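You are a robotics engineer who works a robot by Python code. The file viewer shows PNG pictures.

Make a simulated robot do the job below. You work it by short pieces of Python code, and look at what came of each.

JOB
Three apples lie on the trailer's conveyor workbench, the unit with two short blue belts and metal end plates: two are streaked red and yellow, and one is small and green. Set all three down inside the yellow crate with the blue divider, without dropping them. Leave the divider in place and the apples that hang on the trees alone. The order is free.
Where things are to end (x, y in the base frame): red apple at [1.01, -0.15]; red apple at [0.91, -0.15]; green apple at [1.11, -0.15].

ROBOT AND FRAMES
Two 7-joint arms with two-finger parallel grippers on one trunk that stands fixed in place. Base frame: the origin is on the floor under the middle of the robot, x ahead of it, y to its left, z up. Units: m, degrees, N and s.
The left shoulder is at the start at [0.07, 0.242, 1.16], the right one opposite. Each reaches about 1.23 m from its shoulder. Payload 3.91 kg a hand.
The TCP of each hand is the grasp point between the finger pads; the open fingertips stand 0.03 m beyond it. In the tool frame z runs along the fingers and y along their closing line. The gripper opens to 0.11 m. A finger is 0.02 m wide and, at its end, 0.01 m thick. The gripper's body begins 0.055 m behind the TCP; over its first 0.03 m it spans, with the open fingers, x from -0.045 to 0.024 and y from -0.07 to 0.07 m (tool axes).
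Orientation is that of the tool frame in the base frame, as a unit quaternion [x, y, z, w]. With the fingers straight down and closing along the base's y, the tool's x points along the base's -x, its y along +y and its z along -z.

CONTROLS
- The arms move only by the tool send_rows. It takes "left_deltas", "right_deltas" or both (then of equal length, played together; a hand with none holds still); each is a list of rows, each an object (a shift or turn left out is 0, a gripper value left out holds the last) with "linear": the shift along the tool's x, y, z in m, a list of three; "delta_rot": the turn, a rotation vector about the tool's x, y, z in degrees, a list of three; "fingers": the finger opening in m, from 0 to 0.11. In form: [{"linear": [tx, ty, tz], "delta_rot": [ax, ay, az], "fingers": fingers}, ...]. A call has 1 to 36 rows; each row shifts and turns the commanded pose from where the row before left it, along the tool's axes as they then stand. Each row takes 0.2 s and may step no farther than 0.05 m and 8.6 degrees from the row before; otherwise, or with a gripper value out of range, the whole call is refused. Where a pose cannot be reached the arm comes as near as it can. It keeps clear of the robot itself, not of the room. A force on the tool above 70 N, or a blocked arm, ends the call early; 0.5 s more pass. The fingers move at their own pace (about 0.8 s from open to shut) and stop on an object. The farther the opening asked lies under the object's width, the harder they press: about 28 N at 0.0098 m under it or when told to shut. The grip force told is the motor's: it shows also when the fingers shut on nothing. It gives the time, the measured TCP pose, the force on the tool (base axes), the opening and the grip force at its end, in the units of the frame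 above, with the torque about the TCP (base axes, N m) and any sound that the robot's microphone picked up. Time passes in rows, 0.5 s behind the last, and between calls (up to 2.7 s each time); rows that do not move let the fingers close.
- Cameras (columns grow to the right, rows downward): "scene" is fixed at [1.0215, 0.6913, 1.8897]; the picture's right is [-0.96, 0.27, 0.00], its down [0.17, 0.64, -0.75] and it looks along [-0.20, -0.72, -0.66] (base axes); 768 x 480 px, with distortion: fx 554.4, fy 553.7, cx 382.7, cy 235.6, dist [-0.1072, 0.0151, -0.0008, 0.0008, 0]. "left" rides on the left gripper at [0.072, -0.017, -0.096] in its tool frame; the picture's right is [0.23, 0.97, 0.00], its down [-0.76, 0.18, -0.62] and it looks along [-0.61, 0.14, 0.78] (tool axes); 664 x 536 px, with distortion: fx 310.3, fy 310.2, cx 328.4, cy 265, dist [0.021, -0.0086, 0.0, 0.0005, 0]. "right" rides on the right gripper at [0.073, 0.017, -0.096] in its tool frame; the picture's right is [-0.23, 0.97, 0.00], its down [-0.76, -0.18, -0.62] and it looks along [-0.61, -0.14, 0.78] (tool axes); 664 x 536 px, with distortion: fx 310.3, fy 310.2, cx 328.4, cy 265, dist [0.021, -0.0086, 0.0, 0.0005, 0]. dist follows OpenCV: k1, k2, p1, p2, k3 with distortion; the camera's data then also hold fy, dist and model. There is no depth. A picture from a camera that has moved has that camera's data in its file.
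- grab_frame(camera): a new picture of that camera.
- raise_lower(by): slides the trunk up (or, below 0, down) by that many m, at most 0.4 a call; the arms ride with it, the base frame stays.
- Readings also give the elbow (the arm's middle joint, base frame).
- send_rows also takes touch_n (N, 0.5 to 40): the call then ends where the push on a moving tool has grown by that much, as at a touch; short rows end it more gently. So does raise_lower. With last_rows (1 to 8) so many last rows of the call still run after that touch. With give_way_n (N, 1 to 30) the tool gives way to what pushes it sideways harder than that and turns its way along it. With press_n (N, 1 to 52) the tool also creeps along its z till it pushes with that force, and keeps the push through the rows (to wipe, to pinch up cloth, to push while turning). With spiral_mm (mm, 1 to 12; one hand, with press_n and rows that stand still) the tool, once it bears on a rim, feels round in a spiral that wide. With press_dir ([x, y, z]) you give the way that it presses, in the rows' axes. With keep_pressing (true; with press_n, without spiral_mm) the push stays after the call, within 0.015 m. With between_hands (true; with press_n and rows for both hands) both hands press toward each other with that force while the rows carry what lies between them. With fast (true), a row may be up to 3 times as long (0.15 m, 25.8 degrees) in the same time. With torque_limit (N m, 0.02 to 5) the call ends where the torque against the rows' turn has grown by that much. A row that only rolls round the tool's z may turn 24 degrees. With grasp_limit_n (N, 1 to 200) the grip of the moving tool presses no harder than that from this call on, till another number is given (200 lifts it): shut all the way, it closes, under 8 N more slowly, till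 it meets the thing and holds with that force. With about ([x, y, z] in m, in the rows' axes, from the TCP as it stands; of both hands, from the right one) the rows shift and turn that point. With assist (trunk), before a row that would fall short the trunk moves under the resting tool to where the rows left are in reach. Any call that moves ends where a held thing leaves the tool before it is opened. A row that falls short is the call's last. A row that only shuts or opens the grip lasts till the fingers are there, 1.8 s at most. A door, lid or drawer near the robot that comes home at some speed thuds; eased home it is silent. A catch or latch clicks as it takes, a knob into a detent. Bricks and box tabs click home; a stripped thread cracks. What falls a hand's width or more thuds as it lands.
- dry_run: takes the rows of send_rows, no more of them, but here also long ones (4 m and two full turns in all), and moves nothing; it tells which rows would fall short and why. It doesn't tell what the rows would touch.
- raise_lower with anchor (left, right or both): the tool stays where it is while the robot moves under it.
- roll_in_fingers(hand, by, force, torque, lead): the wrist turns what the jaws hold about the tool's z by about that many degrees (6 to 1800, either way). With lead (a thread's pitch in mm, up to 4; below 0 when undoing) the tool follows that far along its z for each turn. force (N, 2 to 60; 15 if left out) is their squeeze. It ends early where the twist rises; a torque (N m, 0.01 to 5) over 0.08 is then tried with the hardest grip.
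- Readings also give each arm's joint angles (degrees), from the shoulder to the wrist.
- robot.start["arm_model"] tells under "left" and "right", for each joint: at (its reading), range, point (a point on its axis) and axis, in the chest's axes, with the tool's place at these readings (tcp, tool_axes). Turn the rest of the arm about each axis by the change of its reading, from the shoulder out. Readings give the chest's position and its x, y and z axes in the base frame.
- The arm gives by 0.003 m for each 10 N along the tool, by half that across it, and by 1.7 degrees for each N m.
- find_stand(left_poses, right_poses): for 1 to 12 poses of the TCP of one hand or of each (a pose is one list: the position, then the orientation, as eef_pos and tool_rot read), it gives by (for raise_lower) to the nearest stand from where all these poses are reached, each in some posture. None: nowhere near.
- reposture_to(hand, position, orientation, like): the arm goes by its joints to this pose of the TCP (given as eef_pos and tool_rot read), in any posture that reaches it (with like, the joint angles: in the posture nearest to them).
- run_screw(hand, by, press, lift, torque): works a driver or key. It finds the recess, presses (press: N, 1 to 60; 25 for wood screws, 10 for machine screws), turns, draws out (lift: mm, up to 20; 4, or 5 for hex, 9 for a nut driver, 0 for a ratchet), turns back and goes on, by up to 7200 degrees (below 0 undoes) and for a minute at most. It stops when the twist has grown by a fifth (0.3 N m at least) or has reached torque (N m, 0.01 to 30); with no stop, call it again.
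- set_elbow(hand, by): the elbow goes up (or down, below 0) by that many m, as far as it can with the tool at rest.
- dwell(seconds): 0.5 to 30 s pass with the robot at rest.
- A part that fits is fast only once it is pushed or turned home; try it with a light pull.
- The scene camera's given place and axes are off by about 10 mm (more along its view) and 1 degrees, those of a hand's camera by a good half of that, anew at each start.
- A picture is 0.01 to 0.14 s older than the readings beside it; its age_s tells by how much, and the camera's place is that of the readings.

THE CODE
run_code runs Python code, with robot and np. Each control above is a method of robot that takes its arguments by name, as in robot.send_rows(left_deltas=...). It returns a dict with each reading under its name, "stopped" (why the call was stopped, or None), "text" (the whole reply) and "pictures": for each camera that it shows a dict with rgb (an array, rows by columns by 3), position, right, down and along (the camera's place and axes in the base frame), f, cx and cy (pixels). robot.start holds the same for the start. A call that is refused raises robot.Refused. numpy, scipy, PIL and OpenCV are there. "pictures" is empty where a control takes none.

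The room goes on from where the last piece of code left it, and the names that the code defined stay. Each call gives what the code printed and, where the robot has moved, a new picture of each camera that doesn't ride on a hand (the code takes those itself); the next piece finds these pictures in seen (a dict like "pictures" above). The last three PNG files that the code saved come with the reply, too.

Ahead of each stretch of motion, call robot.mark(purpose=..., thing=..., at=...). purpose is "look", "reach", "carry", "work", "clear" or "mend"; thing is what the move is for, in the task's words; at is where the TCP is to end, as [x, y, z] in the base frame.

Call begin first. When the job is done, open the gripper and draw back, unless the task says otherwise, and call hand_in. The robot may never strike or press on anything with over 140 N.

Request:
begin()

```text
The code runs in /workdir/runs/start0.
time: 0.0
left_eef_pos: [0.8873, -0.045, 1.1675]
left_tool_rot: [-0.001, 1.0, 0.001, -0.001]
left_force: [0.3, -0.2, 0.0]
left_ft_torque: [-0.04, -0.01, 0.06]
left_finger_gap: 0.11
left_gripper_force: 0.1
left_joint angles: [89.0, 12.8, -64.2, 73.7, 80.9, -113.9, 58.7]
left_elbow: [0.6032, 0.3301, 1.1681]
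right_eef_pos: [0.2159, -0.6223, 1.2479]
right_tool_rot: [0.0, 1.0, 0.001, 0.0]
right_force: [-0.1, -0.7, 0.4]
right_ft_torque: [0.01, -0.02, 0.01]
right_finger_gap: 0.1099
right_gripper_force: 0.1
right_joint angles: [114.1, -0.5, 61.9, 132.4, 53.9, 92.9, 41.2]
right_elbow: [0.5601, -0.2708, 1.3969]
trunk travel left (down, up): [-0.605, 0.335]
chest position: [0.0118, -0.0017, 1.16]
chest axes: [[0.9999, -0.0004, -0.0101], [0.0004, 1.0, 0.0018], [0.0101, -0.0018, 0.9999]]
at 0 s; pictures: scene
```

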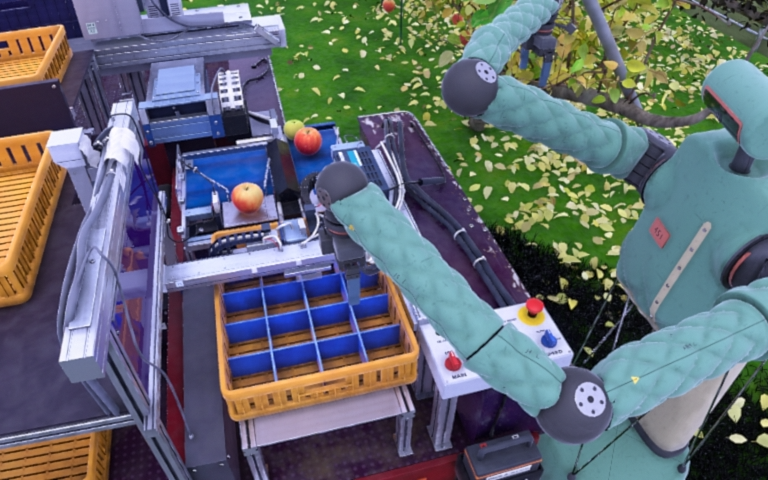

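```python
import cv2, json
from PIL import Image
print(robot.start.keys())
print(robot.start['arm_model'])
P={}
for c in ['scene','left','right']:
    r=robot.grab_frame(camera=c)
    p=r['pictures'][c]; P[c]=p
    print(c,{k:v for k,v in p.items() if k!='rgb'})
    im=Image.fromarray(p['rgb'])
    if c=='scene': im=im.resize((1536,960),Image.LANCZOS)
    im.save(c+'.png')
```

```text
dict_keys(['stopped', 'text', 'time', 'left_eef_pos', 'left_tool_rot', 'left_force', 'left_ft_torque', 'left_finger_gap', 'left_gripper_force', 'left_joint angles', 'left_elbow', 'right_eef_pos', 'right_tool_rot', 'right_force', 'right_ft_torque', 'right_finger_gap', 'right_gripper_force', 'right_joint angles', 'right_elbow', 'trunk travel left (down, up)', 'chest position', 'chest axes', 'pictures', 'arm_model'])
{'left': {'at': [89.04, 12.83, -64.24, 73.75, 80.91, -113.86, 58.69], 'range': [[-66.0, 170.0], [-23.0, 147.0], [-147.0, 147.0], [2.0, 144.0], [-164.0, 164.0], [-115.0, 115.0], [-172.0, 172.0]], 'point': [[0.0583, 0.1579, 0.0011], [0.0583, 0.2446, 0.0009], [0.2165, 0.2806, -0.0002], [0.5931, 0.3321, 0.0133], [0.7004, 0.2245, 0.0749], [0.8592, -0.0404, 0.2159], [0.8603, -0.0405, 0.1609]], 'axis': [[0.0, -1.0, 0.0018], [0.0067, 0.0018, 1.0], [-0.975, -0.222, 0.0069], [0.0904, -0.4253, -0.9005], [-0.4676, 0.7802, -0.4154], [-0.8539, -0.5201, -0.0156], [-0.0196, 0.0021, 0.9998]], 'slides': [False, False, False, False, False, False, False], 'tcp': [0.8629, -0.0408, 0.026], 'tool_axes': [[-0.9998, -0.0006, -0.0196], [-0.0005, 1.0, -0.0021], [0.0196, -0.0021, -0.9998]]}, 'right': {'at': [114.13, -0.51, 61.94, 132.36, 53.9, 92.91, 41.21], 'range': [[-66.0, 170.0], [-23.0, 147.0], [-147.0, 147.0], [2.0, 144.0], [-164.0, 164.0], [-115.0, 115.0], [-172.0, 172.0]], 'point': [[0.0583, -0.1538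, 0.0016], [0.0583, -0.2404, 0.0018], [0.2057, -0.2389, 0.0696], [0.5425, -0.268, 0.2438], [0.4426, -0.3949, 0.2721], [0.1872, -0.6182, 0.285], [0.1883, -0.6183, 0.23]], 'axis': [[0.0, -1.0, 0.0018], [0.4179, -0.0016, -0.9085], [0.9084, 0.0096, 0.4179], [0.3726, -0.4719, -0.7991], [-0.7521, -0.6579, 0.0378], [0.6587, -0.7522, 0.0141], [0.0191, -0.002, -0.9998]], 'slides': [False, False, False, False, False, False, False], 'tcp': [0.1909, -0.6186, 0.095], 'tool_axes': [[-0.9998, 0.0, -0.0191], [0.0, 1.0, -0.002], [0.0191, -0.002, -0.9998]]}}
scene {'position': array([1.0215, 0.6913, 1.8897]), 'right': array([-0.9642,  0.2652,  0.    ]), 'down': array([ 0.1748,  0.6357, -0.7519]), 'along': array([-0.1994, -0.725 , -0.6593]), 'f': 554.4, 'cx': 382.7, 'cy': 235.6, 'fy': 553.7, 'dist': array([-0.1072,  0.0151, -0.0008,  0.0008,  0.    ]), 'model': 'radial', 'age_s': 0.033}
left {'position': array([ 0.8142, -0.0626,  1.2629]), 'right': array([-0.2265,  0.974 ,  0.0012]), 'down': array([0.7621, 0.1765, 0.623 ]), 'along': array([ 0.6066,  0.1421, -0.7822]), 'f': 310.3, 'cx': 328.4, 'cy': 265.0, 'fy': 310.2, 'dist': array([ 0.021 , -0.0086,  0.    ,  0.0005,  0.    ]), 'model': 'radial', 'age_s': 0.03}
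right {'position': array([ 0.1431, -0.6054,  1.3435]), 'right': array([0.227 , 0.9739, 0.0012]), 'down': array([ 0.7616, -0.1783,  0.6231]), 'along': array([ 0.607 , -0.1405, -0.7821]), 'f': 310.3, 'cx': 328.4, 'cy': 265.0, 'fy': 310.2, 'dist': array([ 0.021 , -0.0086,  0.    ,  0.0005,  0.    ]), 'model': 'radial', 'age_s': 0.031}
at 0 s; pictures: scene.png, left.png, right.png
```

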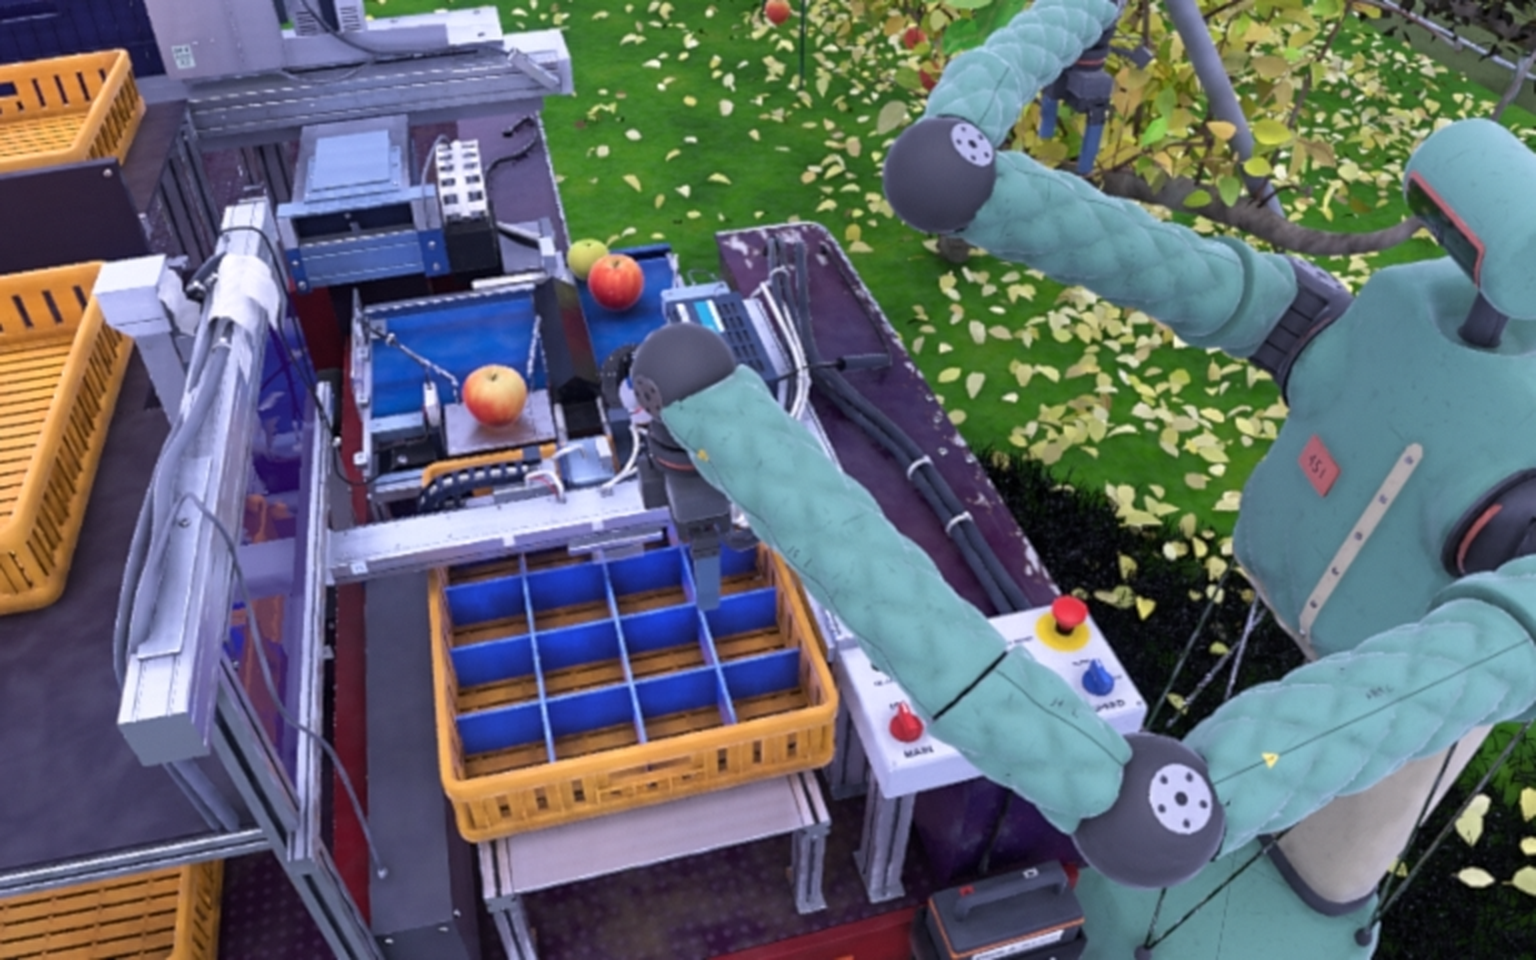

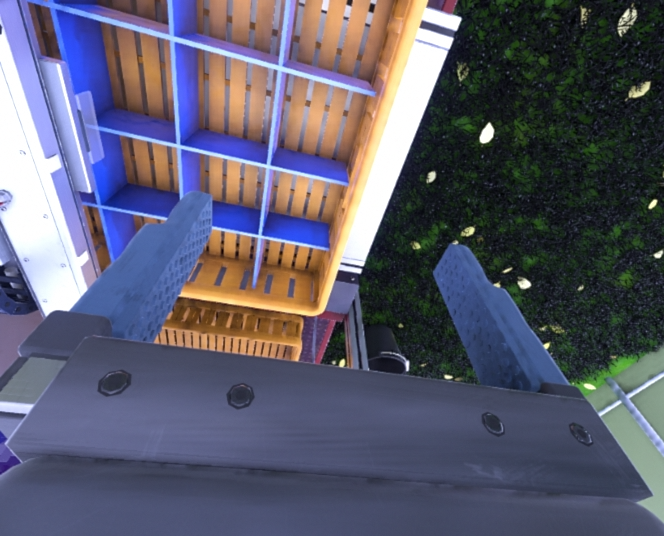

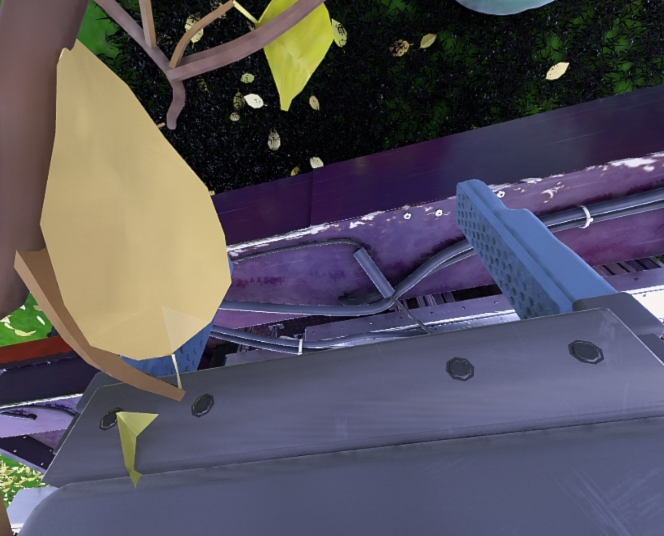

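```python
from scipy.spatial.transform import Rotation as Rot
def Kof(p): return np.array([[p['f'],0,p['cx']],[0,p.get('fy',p['f']),p['cy']],[0,0,1]])
def Rof(p): return np.array([p['right'],p['down'],p['along']])
def ray(p,uv):
    n=cv2.undistortPoints(np.array([[uv]],float),Kof(p),np.array(p['dist'],float))[0,0]
    d=Rof(p).T@np.array([n[0],n[1],1]); return np.array(p['position'],float),d/np.linalg.norm(d)
def proj(p,X):
    X=np.atleast_2d(np.array(X,float)); c=(X-p['position'])@Rof(p).T
    uv,_=cv2.projectPoints(c,np.zeros(3),np.zeros(3),Kof(p),np.array(p['dist'],float)); return uv[:,0]
def atz(p,uv,z):
    o,d=ray(p,uv); return o+d*(z-o[2])/d[2]
def tri(obs):
    A=np.zeros((3,3));b=np.zeros(3);rs=[ray(p,uv) for p,uv in obs]
    for o,d in rs:
        M=np.eye(3)-np.outer(d,d);A+=M;b+=M@o
    X=np.linalg.solve(A,b)
    return X,[float(np.linalg.norm(np.cross(X-o,d))) for o,d in rs]
def crop(p,box,s,name,grid=20):
    x0,y0,x1,y1=box
    im=cv2.resize(p['rgb'][y0:y1,x0:x1],None,fx=s,fy=s,interpolation=cv2.INTER_CUBIC).copy()
    if grid:
        for x in range((x0//grid+1)*grid,x1,grid):
            X=int((x-x0+.5)*s); cv2.line(im,(X,0),(X,8),(255,255,0),1); cv2.putText(im,str(x),(X-12,20),0,.4,(255,255,0),1)
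        for y in range((y0//grid+1)*grid,y1,grid):
            Y=int((y-y0+.5)*s); cv2.line(im,(0,Y),(8,Y),(255,255,0),1); cv2.putText(im,str(y),(10,Y+4),0,.4,(255,255,0),1)
    Image.fromarray(im).save(name)
np.set_printoptions(precision=4,suppress=True)
# average several scene frames against grain
fr=[robot.grab_frame(camera='scene')['pictures']['scene']['rgb'].astype(float) for _ in range(6)]
S0=dict(P['scene']);S0['rgb']=np.mean(fr,0).astype(np.uint8)
L0=P['left']
crop(S0,(160,100,400,290),6,'a.png')
crop(S0,(190,240,440,440),6,'b.png')
crop(L0,(0,0,460,380),3,'c.png')
```

```text
at 0 s; pictures: a.png, b.png, c.png
```

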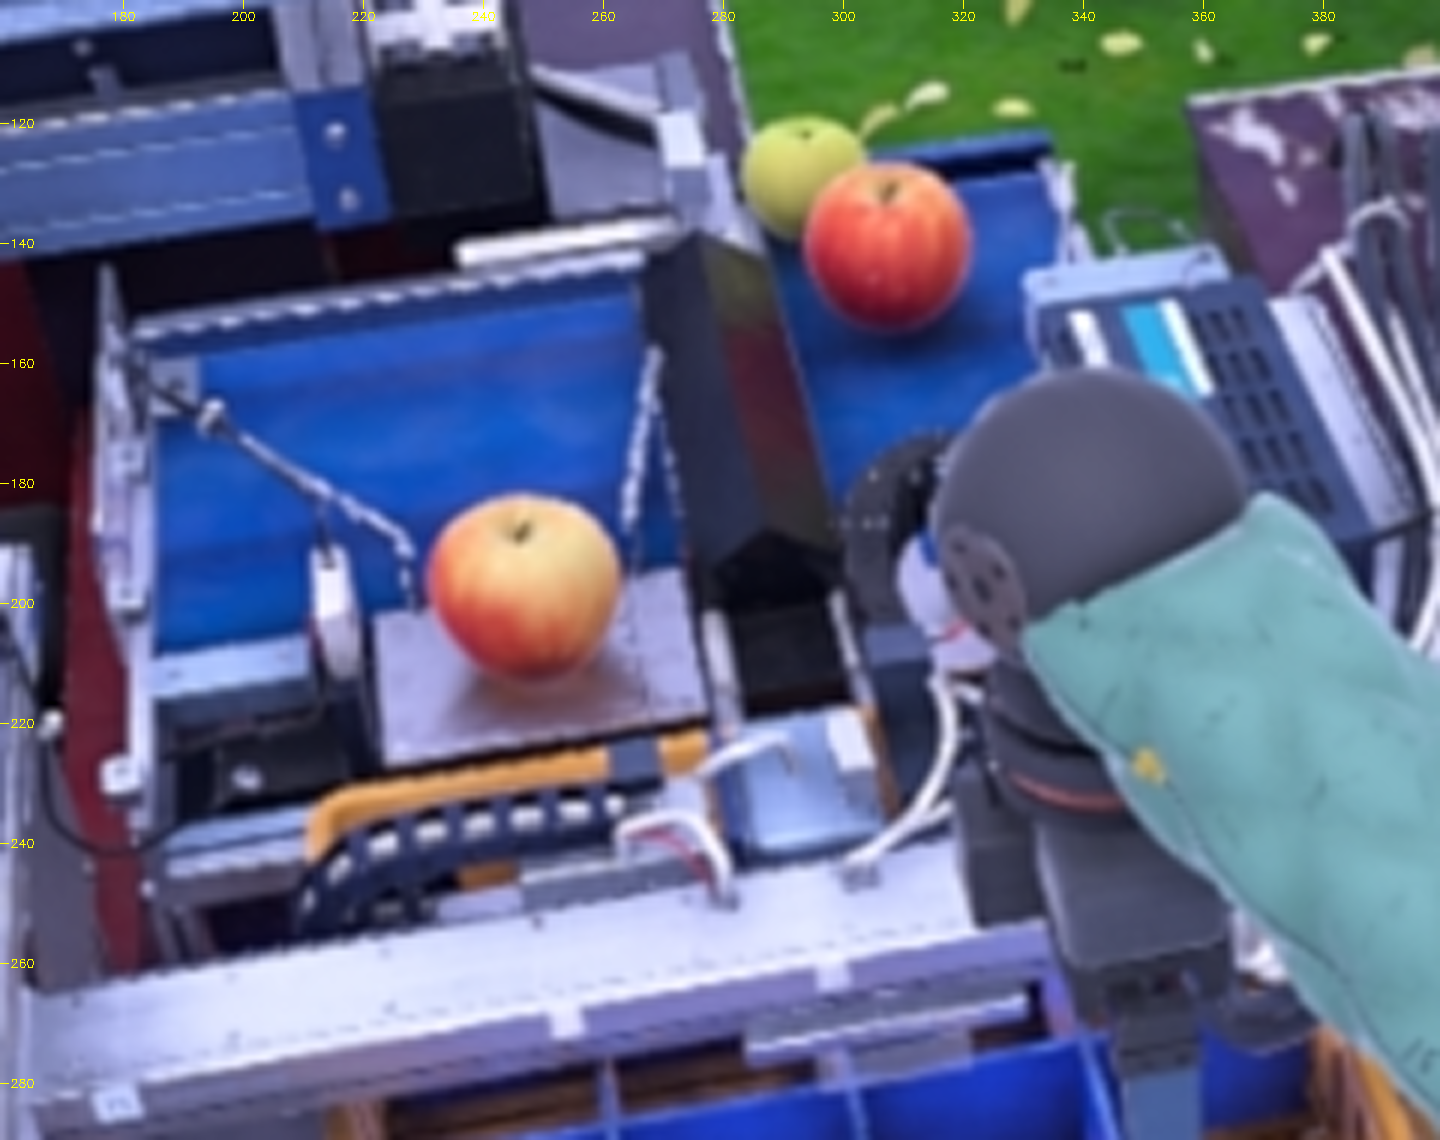

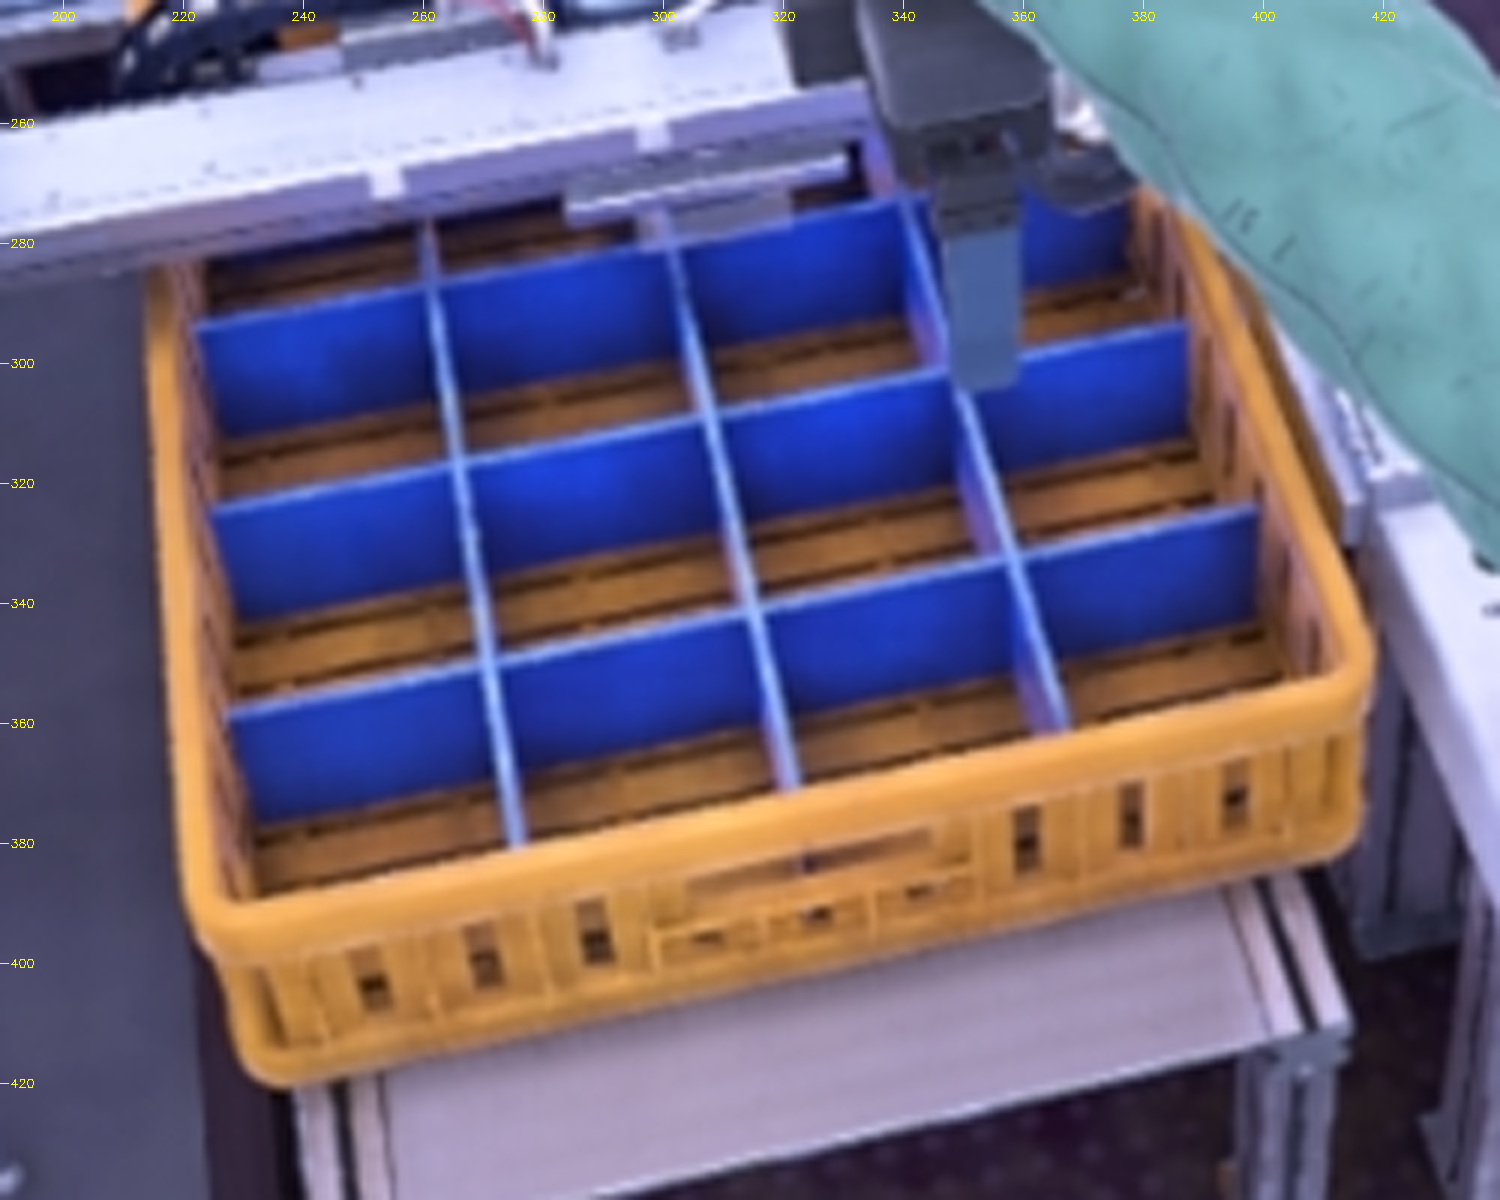

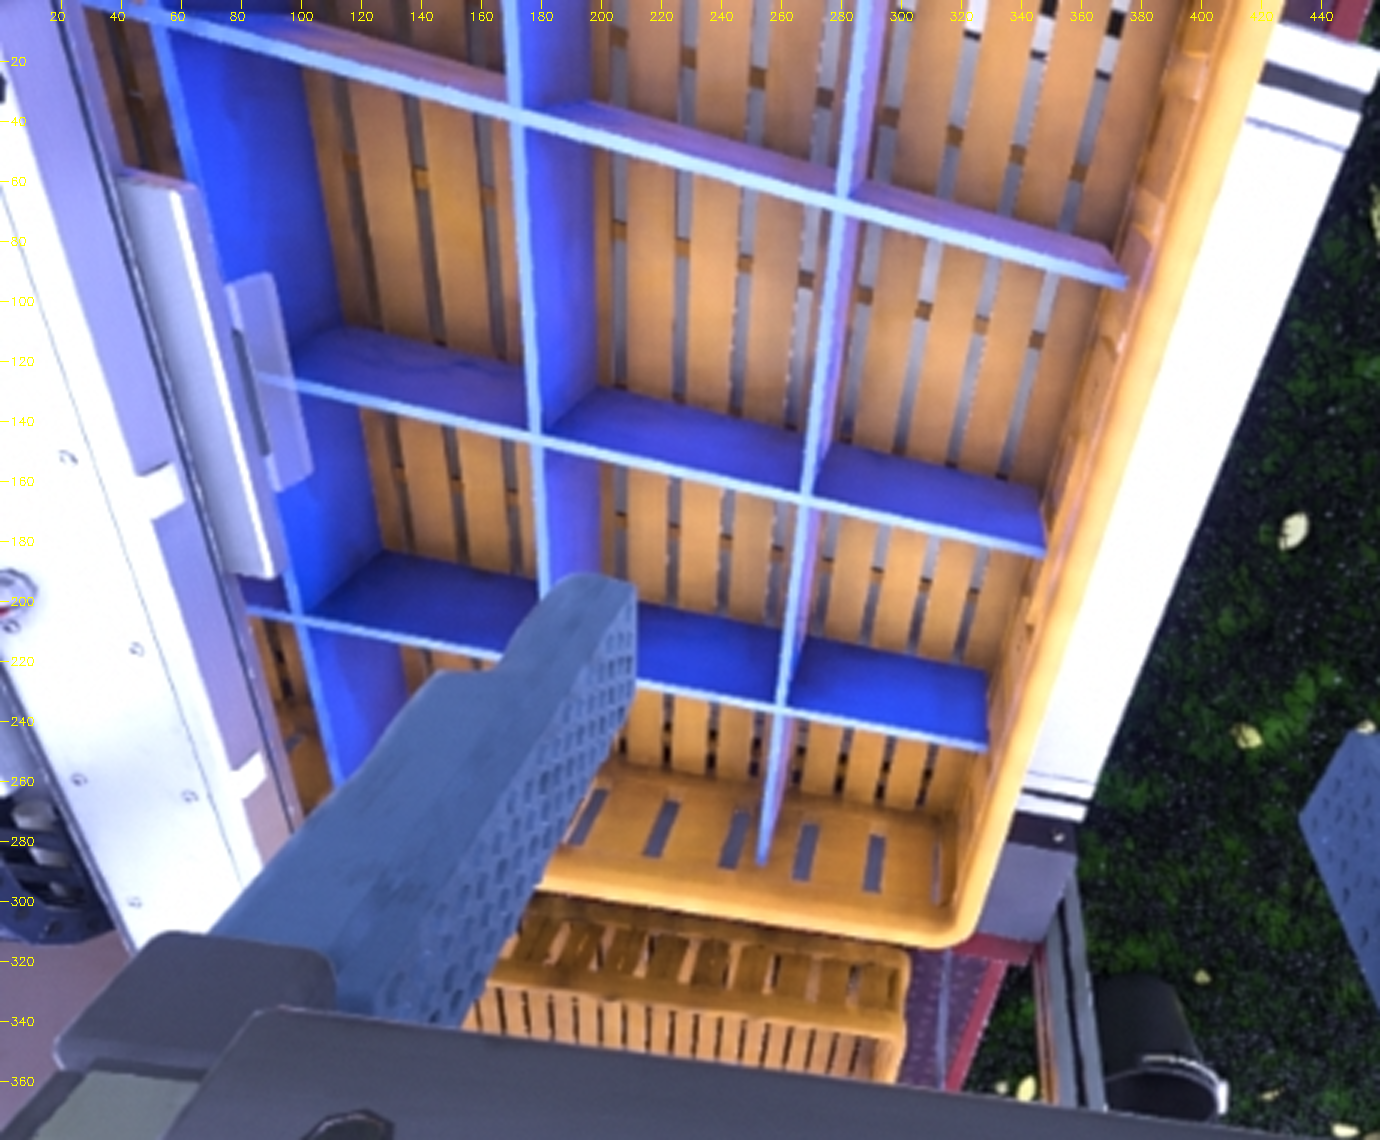

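```python
corr={'A1':((358.2,332.0),(281.2,67.8)),'B1':((314.5,340.8),(268.2,165.2)),'C1':((270.7,349.8),(259.5,235.8)),
'A2':((348.5,301.2),(171.5,37.8)),'B2':((307.3,308.8),(177.8,145.5)),'A3':((339.8,272.3),(52.8,6.2)),'C3':((261.8,286.8),(98.8,205.2)),
'end1':((227.5,358.6),(253.3,287.5)),
'clip1':((298.3,261.5),(52.5,162.5)),'clip2':((254,269.7),(82,257.5)),
'plate_far':((283.8,274.6),(90,191.5)),'plate_near':((330.3,266),(58,63.5))}
for k,(a,b) in corr.items():
    print(k,*tri([(S0,a),(L0,b)]))
print(proj(S0,[[0.8873,-0.045+0.06,1.1675-0.03],[0.8873,-0.045-0.06,1.1675-0.03],[0.2159,-0.6223+0.06,1.2479-.03],[0.2159,-0.6223-0.06,1.2479-.03]]))
for n,uv,w in [('R1',(246.8,197.3),32),('R2',(307.3,140.3),27.7),('G',(293.3,129),21)]:
    for z in [0.95,1.0,1.05,1.1,1.15]:
        X=atz(S0,uv,z); print(n,X, w/554*((X-S0['position'])@S0['along']))
```

```text
A1 [ 0.8635 -0.0989  0.8918] [0.001228026623464685, 0.0012280266234649536]
B1 [ 0.9652 -0.1003  0.8928] [0.0020794746883584154, 0.0020794746883584484]
C1 [ 1.0651 -0.0995  0.8968] [0.0038957112631807993, 0.003895711263180768]
A2 [ 0.8635 -0.207   0.8822] [0.002793119598836916, 0.002793119598837169]
B2 [ 0.9654 -0.2036  0.8906] [0.00402435064426017, 0.0040243506442602115]
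A3 [ 0.8633 -0.3105  0.8836] [0.003774698847136267, 0.0037746988471361815]
C3 [ 1.0625 -0.3006  0.8988] [0.00611354615383602, 0.006113546153836011]
end1 [ 1.1608 -0.0986  0.9004] [0.005278055664920024, 0.005278055664920085]
clip1 [ 0.9658 -0.2716  0.9877] [0.005406068270463052, 0.005406068270462917]
clip2 [ 1.0699 -0.2692  0.991 ] [0.006222331832459889, 0.006222331832459957]
plate_far [ 1.0047 -0.2644  0.9612] [0.005643326770213874, 0.005643326770214024]
plate_near [ 0.8922 -0.2685  0.9551] [0.004837083023769264, 0.004837083023769304]
[[355.4147 296.8075]
 [341.5205 253.6585]
 [542.927   79.7869]
 [523.3728  62.2842]]
R1 [ 1.0626 -0.6011  0.95  ] 0.08943455542476748
R1 [ 1.0604 -0.5323  1.    ] 0.08467587949496183
R1 [ 1.0583 -0.4636  1.05  ] 0.07991720356515616
R1 [ 1.0561 -0.3948  1.1   ] 0.0751585276353505
R1 [ 1.0539 -0.326   1.15  ] 0.07039985170554487
R2 [ 0.8479 -0.8556  0.95  ] 0.08878223150478963
R2 [ 0.8571 -0.7733  1.    ] 0.08405826473322481
R2 [ 0.8664 -0.691   1.05  ] 0.07933429796165996
R2 [ 0.8756 -0.6086  1.1   ] 0.07461033119009511
R2 [ 0.8848 -0.5263  1.15  ] 0.06988636441853029
G [ 0.8812 -0.9394  0.95  ] 0.06935911170641529
G [ 0.8887 -0.8526  1.    ] 0.06566861943726476
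G [ 0.8961 -0.7658  1.05  ] 0.061978127168114204
G [ 0.9036 -0.6791  1.1   ] 0.05828763489896366
G [ 0.9111 -0.5923  1.15  ] 0.05459714262981313
at 0 s; pictures: none, as the robot has not moved
```

```python
crop(S0,(420,0,720,160),5,'a.png')
crop(S0,(330,100,560,330),5,'b.png')
R0=P['right']
print('floor',tri([(S0,((975/6+190-.5),(552/6+240-.5))),(L0,(290,61))]))
# bottom of crossing: vertical line below the crossing
for nm,xy,uv in [('B2',(0.9654,-0.2036),(199,128.5)),('C3',(1.0625,-0.3006),(127,183)),('A2',(0.8635,-0.207),(196,34))]:
    for z in [0.85,0.84,0.83,0.82,0.81]:
        print(nm,z,proj(L0,[xy[0]-0.002,xy[1]+0.002,z]),uv)
print('tie',tri([(S0,(459.5,233.5)),(R0,(587,216))]))
print('rod end',tri([(S0,(443,179.5)),(R0,(358,252))]))
print('junction',tri([(S0,(409,183)),(R0,(392,298))]))
AM=robot.start['arm_model']['right']
CH=np.array(robot.start['chest position']);CA=np.array(robot.start['chest axes'])
def fk(q,ch=None,ca=None):
    ch=CH if ch is None else ch; ca=CA if ca is None else ca
    R=np.eye(3);t=np.zeros(3);pts=[]
    for i in range(7):
        p=np.array(AM['point'][i]);a=np.array(AM['axis'][i]);a/=np.linalg.norm(a)
        pts.append(R@p+t)
        Ri=Rot.from_rotvec(a*np.radians(q[i]-AM['at'][i])).as_matrix()
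        t=t+R@(p-Ri@p);R=R@Ri
    tcp=R@np.array(AM['tcp'])+t;T=R@np.array(AM['tool_axes']).T
    return ch+ca.T@tcp,ca.T@T,[ch+ca.T@p for p in pts]
print(fk(robot.start['right_joint angles']))
```

```text
floor (array([ 0.8666, -0.095 ,  0.8963]), [0.010762454625531041, 0.010762454625531201])
B2 0.85 [[193.9132 131.776 ]] (199, 128.5)
B2 0.84 [[196.5253 129.5296]] (199, 128.5)
B2 0.83 [[199.0372 127.3687]] (199, 128.5)
B2 0.82 [[201.4545 125.2883]] (199, 128.5)
B2 0.81 [[203.7825 123.2841]] (199, 128.5)
C3 0.85 [[124.6138 185.8125]] (127, 183)
C3 0.84 [[128.1963 182.8491]] (127, 183)
C3 0.83 [[131.6542 179.988 ]] (127, 183)
C3 0.82 [[134.9937 177.224 ]] (127, 183)
C3 0.81 [[138.2208 174.5521]] (127, 183)
A2 0.85 [[186.6911  32.0293]] (196, 34)
A2 0.84 [[189.9557  31.6558]] (196, 34)
A2 0.83 [[193.0728  31.2991]] (196, 34)
A2 0.82 [[196.0521  30.958 ]] (196, 34)
A2 0.81 [[198.9027  30.6314]] (196, 34)
tie (array([ 0.5024, -0.2937,  0.925 ]), [0.03983637734434423, 0.03983637734434432])
rod end (array([ 0.4712, -0.6231,  0.8894]), [0.0074352228275501794, 0.007435222827549684])
junction (array([ 0.5865, -0.5839,  0.9158]), [0.003968164042513485, 0.003968164042513115])
(array([ 0.2031, -0.6203,  1.2519]), array([[-0.9999,  0.0012,  0.0087],
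       [ 0.0013,  1.    , -0.0006],
       [-0.0087, -0.0006, -0.9999]]), [array([ 0.07  , -0.1555,  1.1607]), array([ 0.07  , -0.2421,  1.1608]), array([ 0.2181, -0.2408,  1.227 ]), array([ 0.5567, -0.2704,  1.3976]), array([ 0.4569, -0.3972,  1.4267]), array([ 0.2014, -0.6202,  1.4419]), array([ 0.2019, -0.6202,  1.3869])])
at 0 s; pictures: a.png, b.png
```

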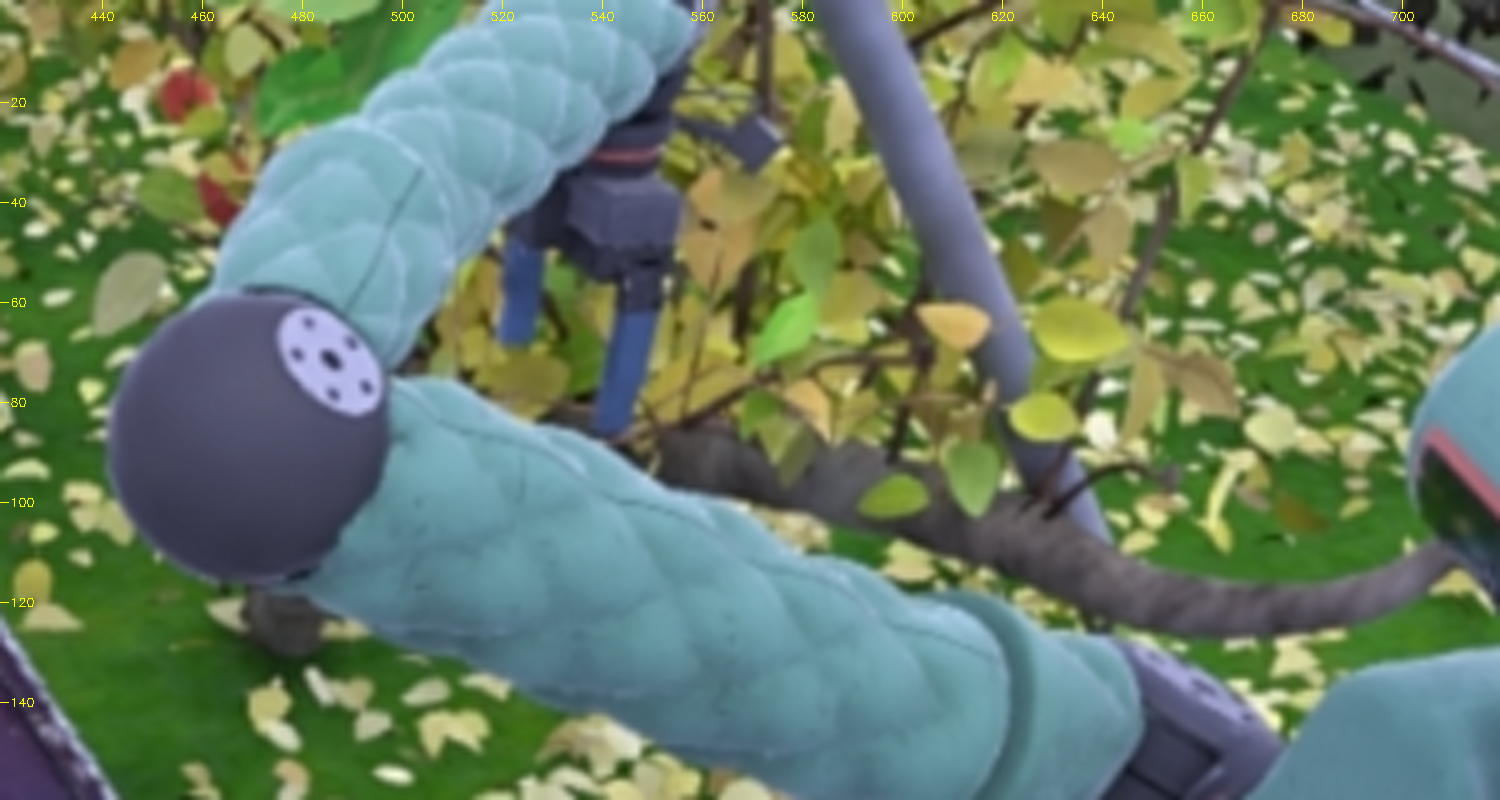

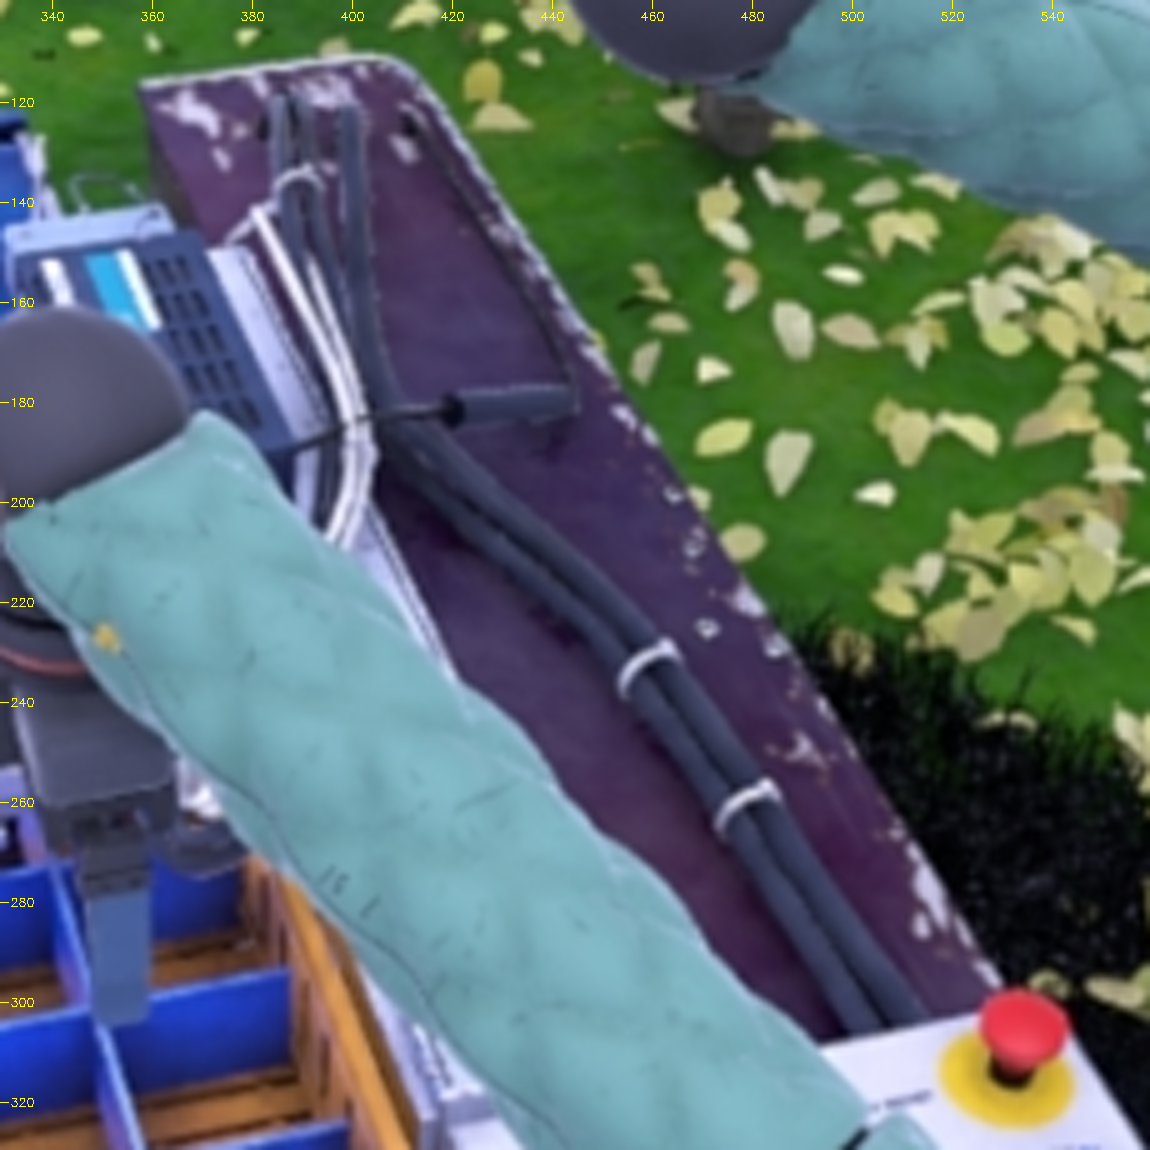

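```python
from scipy.spatial.transform import Slerp
DOWN=Rot.from_quat([0,1,0,0])
def ori(yaw,tilt=0,az=0):
    # fingers lean by tilt toward azimuth az (deg), yaw about vertical
    a=np.radians(az); ax=np.array([np.sin(a),-np.cos(a),0])
    return Rot.from_rotvec(ax*np.radians(tilt))*Rot.from_euler('z',yaw,degrees=True)*DOWN
last=dict(robot.start)
def cur(h): return np.array(last[h+'_eef_pos']),Rot.from_quat(last[h+'_tool_rot'])
def dense(pts,rad=0.05):
    pts=[np.array(p,float) for p in pts]; out=[pts[0]]; 
    rads=rad if hasattr(rad,'__len__') else [rad]*(len(pts)-2)
    def line(b):
        a=out[-1]; n=max(2,int(np.linalg.norm(b-a)/0.002))
        out.extend([a+(b-a)*t for t in np.linspace(0,1,n)[1:]])
    for i in range(1,len(pts)-1):
        a,b,c=pts[i-1:i+2]; la=np.linalg.norm(b-a);lc=np.linalg.norm(c-b)
        ra=min(rads[i-1],la*(0.95 if i==1 else 0.5));rc=min(rads[i-1],lc*(0.95 if i==len(pts)-2 else 0.5))
        s=b+(a-b)/la*ra;e=b+(c-b)/lc*rc;line(s)
        out.extend([(1-t)**2*s+2*t*(1-t)*b+t*t*e for t in np.linspace(0,1,40)[1:]])
    line(pts[-1]); out=np.array(out)
    s=np.r_[0,np.cumsum(np.linalg.norm(np.diff(out,axis=0),axis=1)+1e-9)]
    return out,s
def profile(n,up=3,dn=4):
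    i=np.arange(n); v=np.minimum(1,np.minimum((i+.7)/up,(n-i-.3)/dn)); return np.cumsum(v)/v.sum()
def plan(h,pts,R1,rad=0.05,step=0.042,n=None,rspan=(0,1),fingers=None,fspan=(0,1),start=None,up=3,dn=4,rstep=7.5):
    p0,R0=start or cur(h)
    D,s=dense([p0]+list(pts),rad); sl=Slerp([0,1],Rot.concatenate([R0,R1]))
    m=n or 1
    while True:
        u=profile(m,up,dn)
        ps=np.array([np.interp(u*s[-1],s,D[:,k]) for k in range(3)]).T
        w=np.clip((u-rspan[0])/(rspan[1]-rspan[0]),0,1)
        if rspan!=(0,1): w=0.5*w+0.5*w*w*(3-2*w)
        Rs=sl(w); rows=[];pp,RR=p0,R0
        for i in range(m):
            r={'linear':RR.inv().apply(ps[i]-pp).tolist(),'delta_rot':(RR.inv()*Rs[i]).as_rotvec(degrees=True).tolist()}
            if fingers is not None:
                f0,f1=fingers; r['fingers']=float(f0+(f1-f0)*np.clip((u[i]-fspan[0])/(fspan[1]-fspan[0]),0,1))
            rows.append(r);pp,RR=ps[i],Rs[i]
        if n or (max(np.linalg.norm(r['linear']) for r in rows)<=step and max(np.linalg.norm(r['delta_rot']) for r in rows)<=rstep): return rows
        m+=1
def send(**k):
    global last
    r=robot.send_rows(**k); last=r
    print('stopped',r['stopped'],{q:r[q] for q in ['time','right_eef_pos','right_tool_rot','right_force','right_ft_torque','right_finger_gap','right_gripper_force','right_joint angles','right_elbow','chest position']})
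    return r
def grab(c,n=4):
    ps=[robot.grab_frame(camera=c)['pictures'][c] for _ in range(n)]
    p=dict(ps[-1]);p['rgb']=np.mean([q['rgb'].astype(float) for q in ps[1:] or ps],0).astype(np.uint8);return p
rr=plan('right',[[0.68,-0.69,1.24]],ori(-30))
lr=plan('left',[[0.72,0.20,1.17]],ori(-55),n=len(rr))
print(len(rr))
print(robot.dry_run(left_deltas=lr,right_deltas=rr)['text'])
def pose(p,R): return list(map(float,p))+R.as_quat().tolist()
for p,R in [([0.857,-0.77,1.01],ori(-45)),([0.89,-0.86,1.0],ori(-20,8,-37)),([1.06,-0.54,1.01],ori(-45,10,-17)),([0.91,-0.15,0.885],ori(-45)),([1.01,-0.15,0.885],ori(-45)),([1.11,-0.15,0.875],ori(-45,10,5)),([1.11,-0.15,0.875],ori(-45,5,5))]:
    print(p,robot.find_stand(right_poses=[pose(p,R)])['text'])
def campred(h,p,R):
    sg=1 if h=='right' else -1
    q=dict(P[h]);q['position']=np.array(p)+R.apply([0.073,0.017*sg,-0.096]);q['right']=R.apply([-0.227*sg,0.974,0]);q['down']=R.apply([-0.762,-0.177*sg,-0.623]);q['along']=R.apply([-0.607,-0.141*sg,0.782]);return q
print(proj(campred('left',[0.72,0.20,1.17],ori(-55)),[[0.91,-.15,.89],[1.01,-.15,.89],[1.11,-.15,.89],[1.06,-.55,1.0]]))
print(proj(campred('right',[0.68,-0.69,1.24],ori(-30)),[[0.857,-.77,1],[.89,-.86,.99],[1.06,-.55,1.0]]))
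```

```text
15
every row is in reach
[0.857, -0.77, 1.01] by: 0.0
[0.89, -0.86, 1.0] by: None
[1.06, -0.54, 1.01] by: None
[0.91, -0.15, 0.885] by: 0.0
[1.01, -0.15, 0.885] by: 0.0
[1.11, -0.15, 0.875] by: None
[1.11, -0.15, 0.875] by: None
[[256.0451 328.7689]
 [294.8693 353.1387]
 [328.3061 374.1964]
 [185.1983 473.6681]]
[[374.2416 260.0154]
 [340.8542 299.4708]
 [597.2381 258.7981]]
at 0 s; pictures: scene
```

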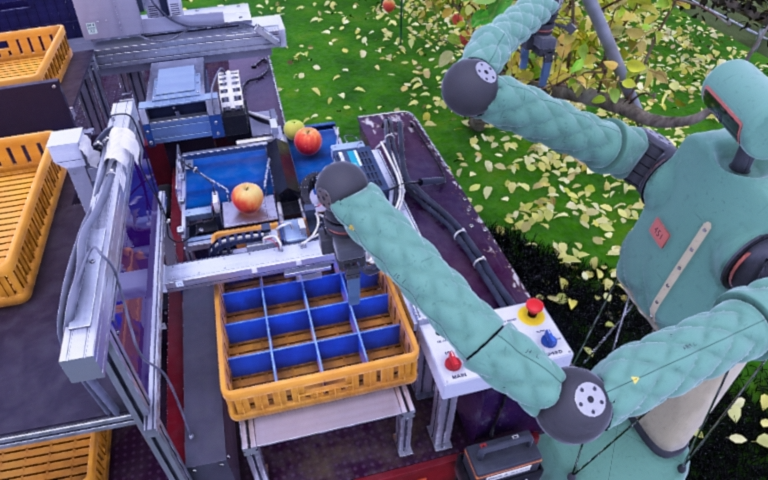

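```python
SH=np.array([0.07,-0.242,1.16])
for p,az in [([0.857,-0.77,1.01],-34),([0.89,-0.86,1.0],-37),([1.06,-0.54,1.01],-17),([1.01,-0.15,0.885],5),([1.11,-0.15,0.875],5)]:
    for t in [0,5,10,13,16,20,25,30]:
        out=[]
        for yaw in [-45,0,45]:
            R=ori(yaw,t,az); out.append(robot.find_stand(right_poses=[pose(p,R)])['text'])
        w=np.array(p)-R.apply([0,0,.19])
        print(p,t,round(np.linalg.norm(w-SH),3),round(np.linalg.norm((w-SH)[:2]),3),out)
for p,R in [([0.72,0.20,1.17],ori(-45,20,-45)),([0.75,0.20,1.17],ori(-50,20,-50))]:
    print(proj(campred('left',p,R),[[0.91,-.15,.89],[1.01,-.15,.89],[1.11,-.15,.89],[1.11,-.15,.99],[0.91,-.15,.99],[1.06,-.55,1.0]]))
    print(robot.dry_run(left_deltas=plan('left',[p],R,n=15))['text'])
```

```text
[0.857, -0.77, 1.01] 0 0.949 0.948 ['by: 0.0', 'by: 0.0', 'by: 0.0']
[0.857, -0.77, 1.01] 5 0.932 0.931 ['by: 0.0', 'by: 0.0', 'by: 0.0']
[0.857, -0.77, 1.01] 10 0.915 0.915 ['by: 0.0', 'by: 0.0', 'by: 0.0']
[0.857, -0.77, 1.01] 13 0.906 0.905 ['by: 0.0', 'by: 0.0', 'by: 0.0']
[0.857, -0.77, 1.01] 16 0.896 0.895 ['by: 0.0', 'by: 0.0', 'by: 0.0']
[0.857, -0.77, 1.01] 20 0.883 0.883 ['by: 0.0', 'by: 0.0', 'by: 0.0']
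[0.857, -0.77, 1.01] 25 0.868 0.867 ['by: 0.0', 'by: 0.0', 'by: 0.0']
[0.857, -0.77, 1.01] 30 0.853 0.853 ['by: 0.0', 'by: 0.0', 'by: 0.0']
[0.89, -0.86, 1.0] 0 1.027 1.027 ['by: None', 'by: None', 'by: None']
[0.89, -0.86, 1.0] 5 1.011 1.01 ['by: None', 'by: None', 'by: None']
[0.89, -0.86, 1.0] 10 0.994 0.994 ['by: None', 'by: None', 'by: None']
[0.89, -0.86, 1.0] 13 0.984 0.984 ['by: 0.0', 'by: 0.0', 'by: 0.0']
[0.89, -0.86, 1.0] 16 0.975 0.974 ['by: 0.0', 'by: 0.0', 'by: 0.0']
[0.89, -0.86, 1.0] 20 0.962 0.962 ['by: 0.0', 'by: 0.0', 'by: 0.0']
[0.89, -0.86, 1.0] 25 0.947 0.947 ['by: 0.0', 'by: 0.0', 'by: 0.0']
[0.89, -0.86, 1.0] 30 0.932 0.932 ['by: 0.0', 'by: 0.0', 'by: 0.0']
[1.06, -0.54, 1.01] 0 1.035 1.034 ['by: None', 'by: None', 'by: None']
[1.06, -0.54, 1.01] 5 1.018 1.017 ['by: None', 'by: None', 'by: None']
[1.06, -0.54, 1.01] 10 1.002 1.001 ['by: None', 'by: None', 'by: None']
[1.06, -0.54, 1.01] 13 0.992 0.991 ['by: None', 'by: None', 'by: None']
[1.06, -0.54, 1.01] 16 0.982 0.982 ['by: 0.0', 'by: 0.0', 'by: 0.0']
[1.06, -0.54, 1.01] 20 0.969 0.969 ['by: 0.0', 'by: 0.0', 'by: 0.0']
[1.06, -0.54, 1.01] 25 0.954 0.954 ['by: 0.0', 'by: 0.0', 'by: 0.0']
[1.06, -0.54, 1.01] 30 0.939 0.939 ['by: 0.0', 'by: 0.0', 'by: 0.0']
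[1.01, -0.15, 0.885] 0 0.948 0.944 ['by: 0.0', 'by: 0.0', 'by: 0.0']
[1.01, -0.15, 0.885] 5 0.932 0.928 ['by: 0.0', 'by: 0.0', 'by: 0.0']
[1.01, -0.15, 0.885] 10 0.916 0.912 ['by: 0.0', 'by: 0.0', 'by: 0.0']
[1.01, -0.15, 0.885] 13 0.906 0.902 ['by: 0.0', 'by: 0.0', 'by: 0.0']
[1.01, -0.15, 0.885] 16 0.897 0.892 ['by: 0.0', 'by: 0.0', 'by: 0.0']
[1.01, -0.15, 0.885] 20 0.885 0.88 ['by: 0.0', 'by: 0.0', 'by: 0.0']
[1.01, -0.15, 0.885] 25 0.87 0.864 ['by: 0.0', 'by: 0.0', 'by: 0.0']
[1.01, -0.15, 0.885] 30 0.857 0.849 ['by: 0.0', 'by: 0.0', 'by: 0.0']
[1.11, -0.15, 0.875] 0 1.048 1.044 ['by: None', 'by: None', 'by: None']
[1.11, -0.15, 0.875] 5 1.032 1.028 ['by: None', 'by: None', 'by: None']
[1.11, -0.15, 0.875] 10 1.016 1.011 ['by: None', 'by: None', 'by: None']
[1.11, -0.15, 0.875] 13 1.006 1.001 ['by: None', 'by: None', 'by: None']
[1.11, -0.15, 0.875] 16 0.997 0.992 ['by: None', 'by: None', 'by: None']
[1.11, -0.15, 0.875] 20 0.985 0.979 ['by: 0.0', 'by: 0.0', 'by: 0.0']
[1.11, -0.15, 0.875] 25 0.97 0.964 ['by: 0.0', 'by: 0.0', 'by: 0.0']
[1.11, -0.15, 0.875] 30 0.957 0.949 ['by: 0.0', 'by: 0.0', 'by: 0.0']
[[236.2988 229.21  ]
 [272.2984 256.3262]
 [301.2217 278.1284]
 [295.3755 319.0372]
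 [222.3091 276.0831]
 [162.7112 338.1169]]
every row is in reach
[[242.0887 226.7735]
 [281.0131 253.3235]
 [312.6206 274.8928]
 [307.5675 316.591 ]
 [228.4978 274.0814]
 [181.0508 340.8752]]
every row is in reach
at 0 s; pictures: scene
```

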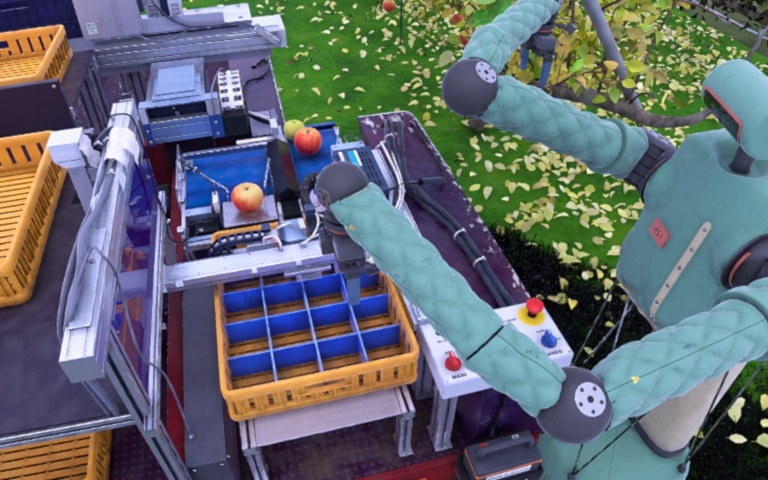

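```python
rr=plan('right',[[0.69,-0.69,1.24]],ori(-30))
lr=plan('left',[[0.75,0.22,1.17]],ori(-55,22,-55),n=len(rr))
print(robot.dry_run(left_deltas=lr,right_deltas=rr)['text'])
robot.mark(purpose='reach',thing='red apple on the belt',at=[0.69,-0.69,1.24])
r=send(left_deltas=lr,right_deltas=rr)
print(r['text'])
R1=grab('right');L1=grab('left');S1=grab('scene',7)
crop(R1,(0,0,664,536),2,'a.png',40);crop(L1,(0,0,664,536),2,'b.png',40);crop(S1,(160,100,420,300),5,'c.png')
```

```text
every row is in reach
stopped None {'time': 4.3, 'right_eef_pos': [0.6883, -0.6892, 1.2392], 'right_tool_rot': [0.259, 0.966, -0.002, 0.001], 'right_force': [0.2, -0.1, -0.9], 'right_ft_torque': [0.0, 0.01, -0.01], 'right_finger_gap': 0.1099, 'right_gripper_force': 0.0, 'right_joint angles': [107.7, -7.4, 81.4, 88.0, 73.2, 100.7, 126.6], 'right_elbow': [0.5839, -0.2055, 1.3308], 'chest position': [0.0118, 0.0003, 1.1598]}
time: 4.3
left_eef_pos: [0.7475, 0.222, 1.1714]
left_tool_rot: [0.453, 0.871, -0.086, 0.17]
left_force: [0.0, -0.7, -0.2]
left_ft_torque: [-0.03, 0.0, -0.02]
left_finger_gap: 0.11
left_gripper_force: 0.1
left_joint angles: [87.8, 52.9, -64.9, 110.7, 95.2, -90.1, 3.5]
left_elbow: [0.4234, 0.6525, 1.1625]
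right_eef_pos: [0.6883, -0.6892, 1.2392]
right_tool_rot: [0.259, 0.966, -0.002, 0.001]
right_force: [0.2, -0.1, -0.9]
right_ft_torque: [0.0, 0.01, -0.01]
right_finger_gap: 0.1099
right_gripper_force: 0.0
right_joint angles: [107.7, -7.4, 81.4, 88.0, 73.2, 100.7, 126.6]
right_elbow: [0.5839, -0.2055, 1.3308]
left joints allow a turn about the tool's z of: [170.0, -170.0]
right joints allow a turn about the tool's z of: [40.0, -340.0]
trunk travel left (down, up): [-0.605, 0.335]
chest position: [0.0118, 0.0003, 1.1598]
chest axes: [[0.9999, 0.0, -0.0101], [0.0, 1.0, -0.0009], [0.0101, 0.0009, 0.9999]]
at 4 s; pictures: scene, a.png, b.png, c.png
```

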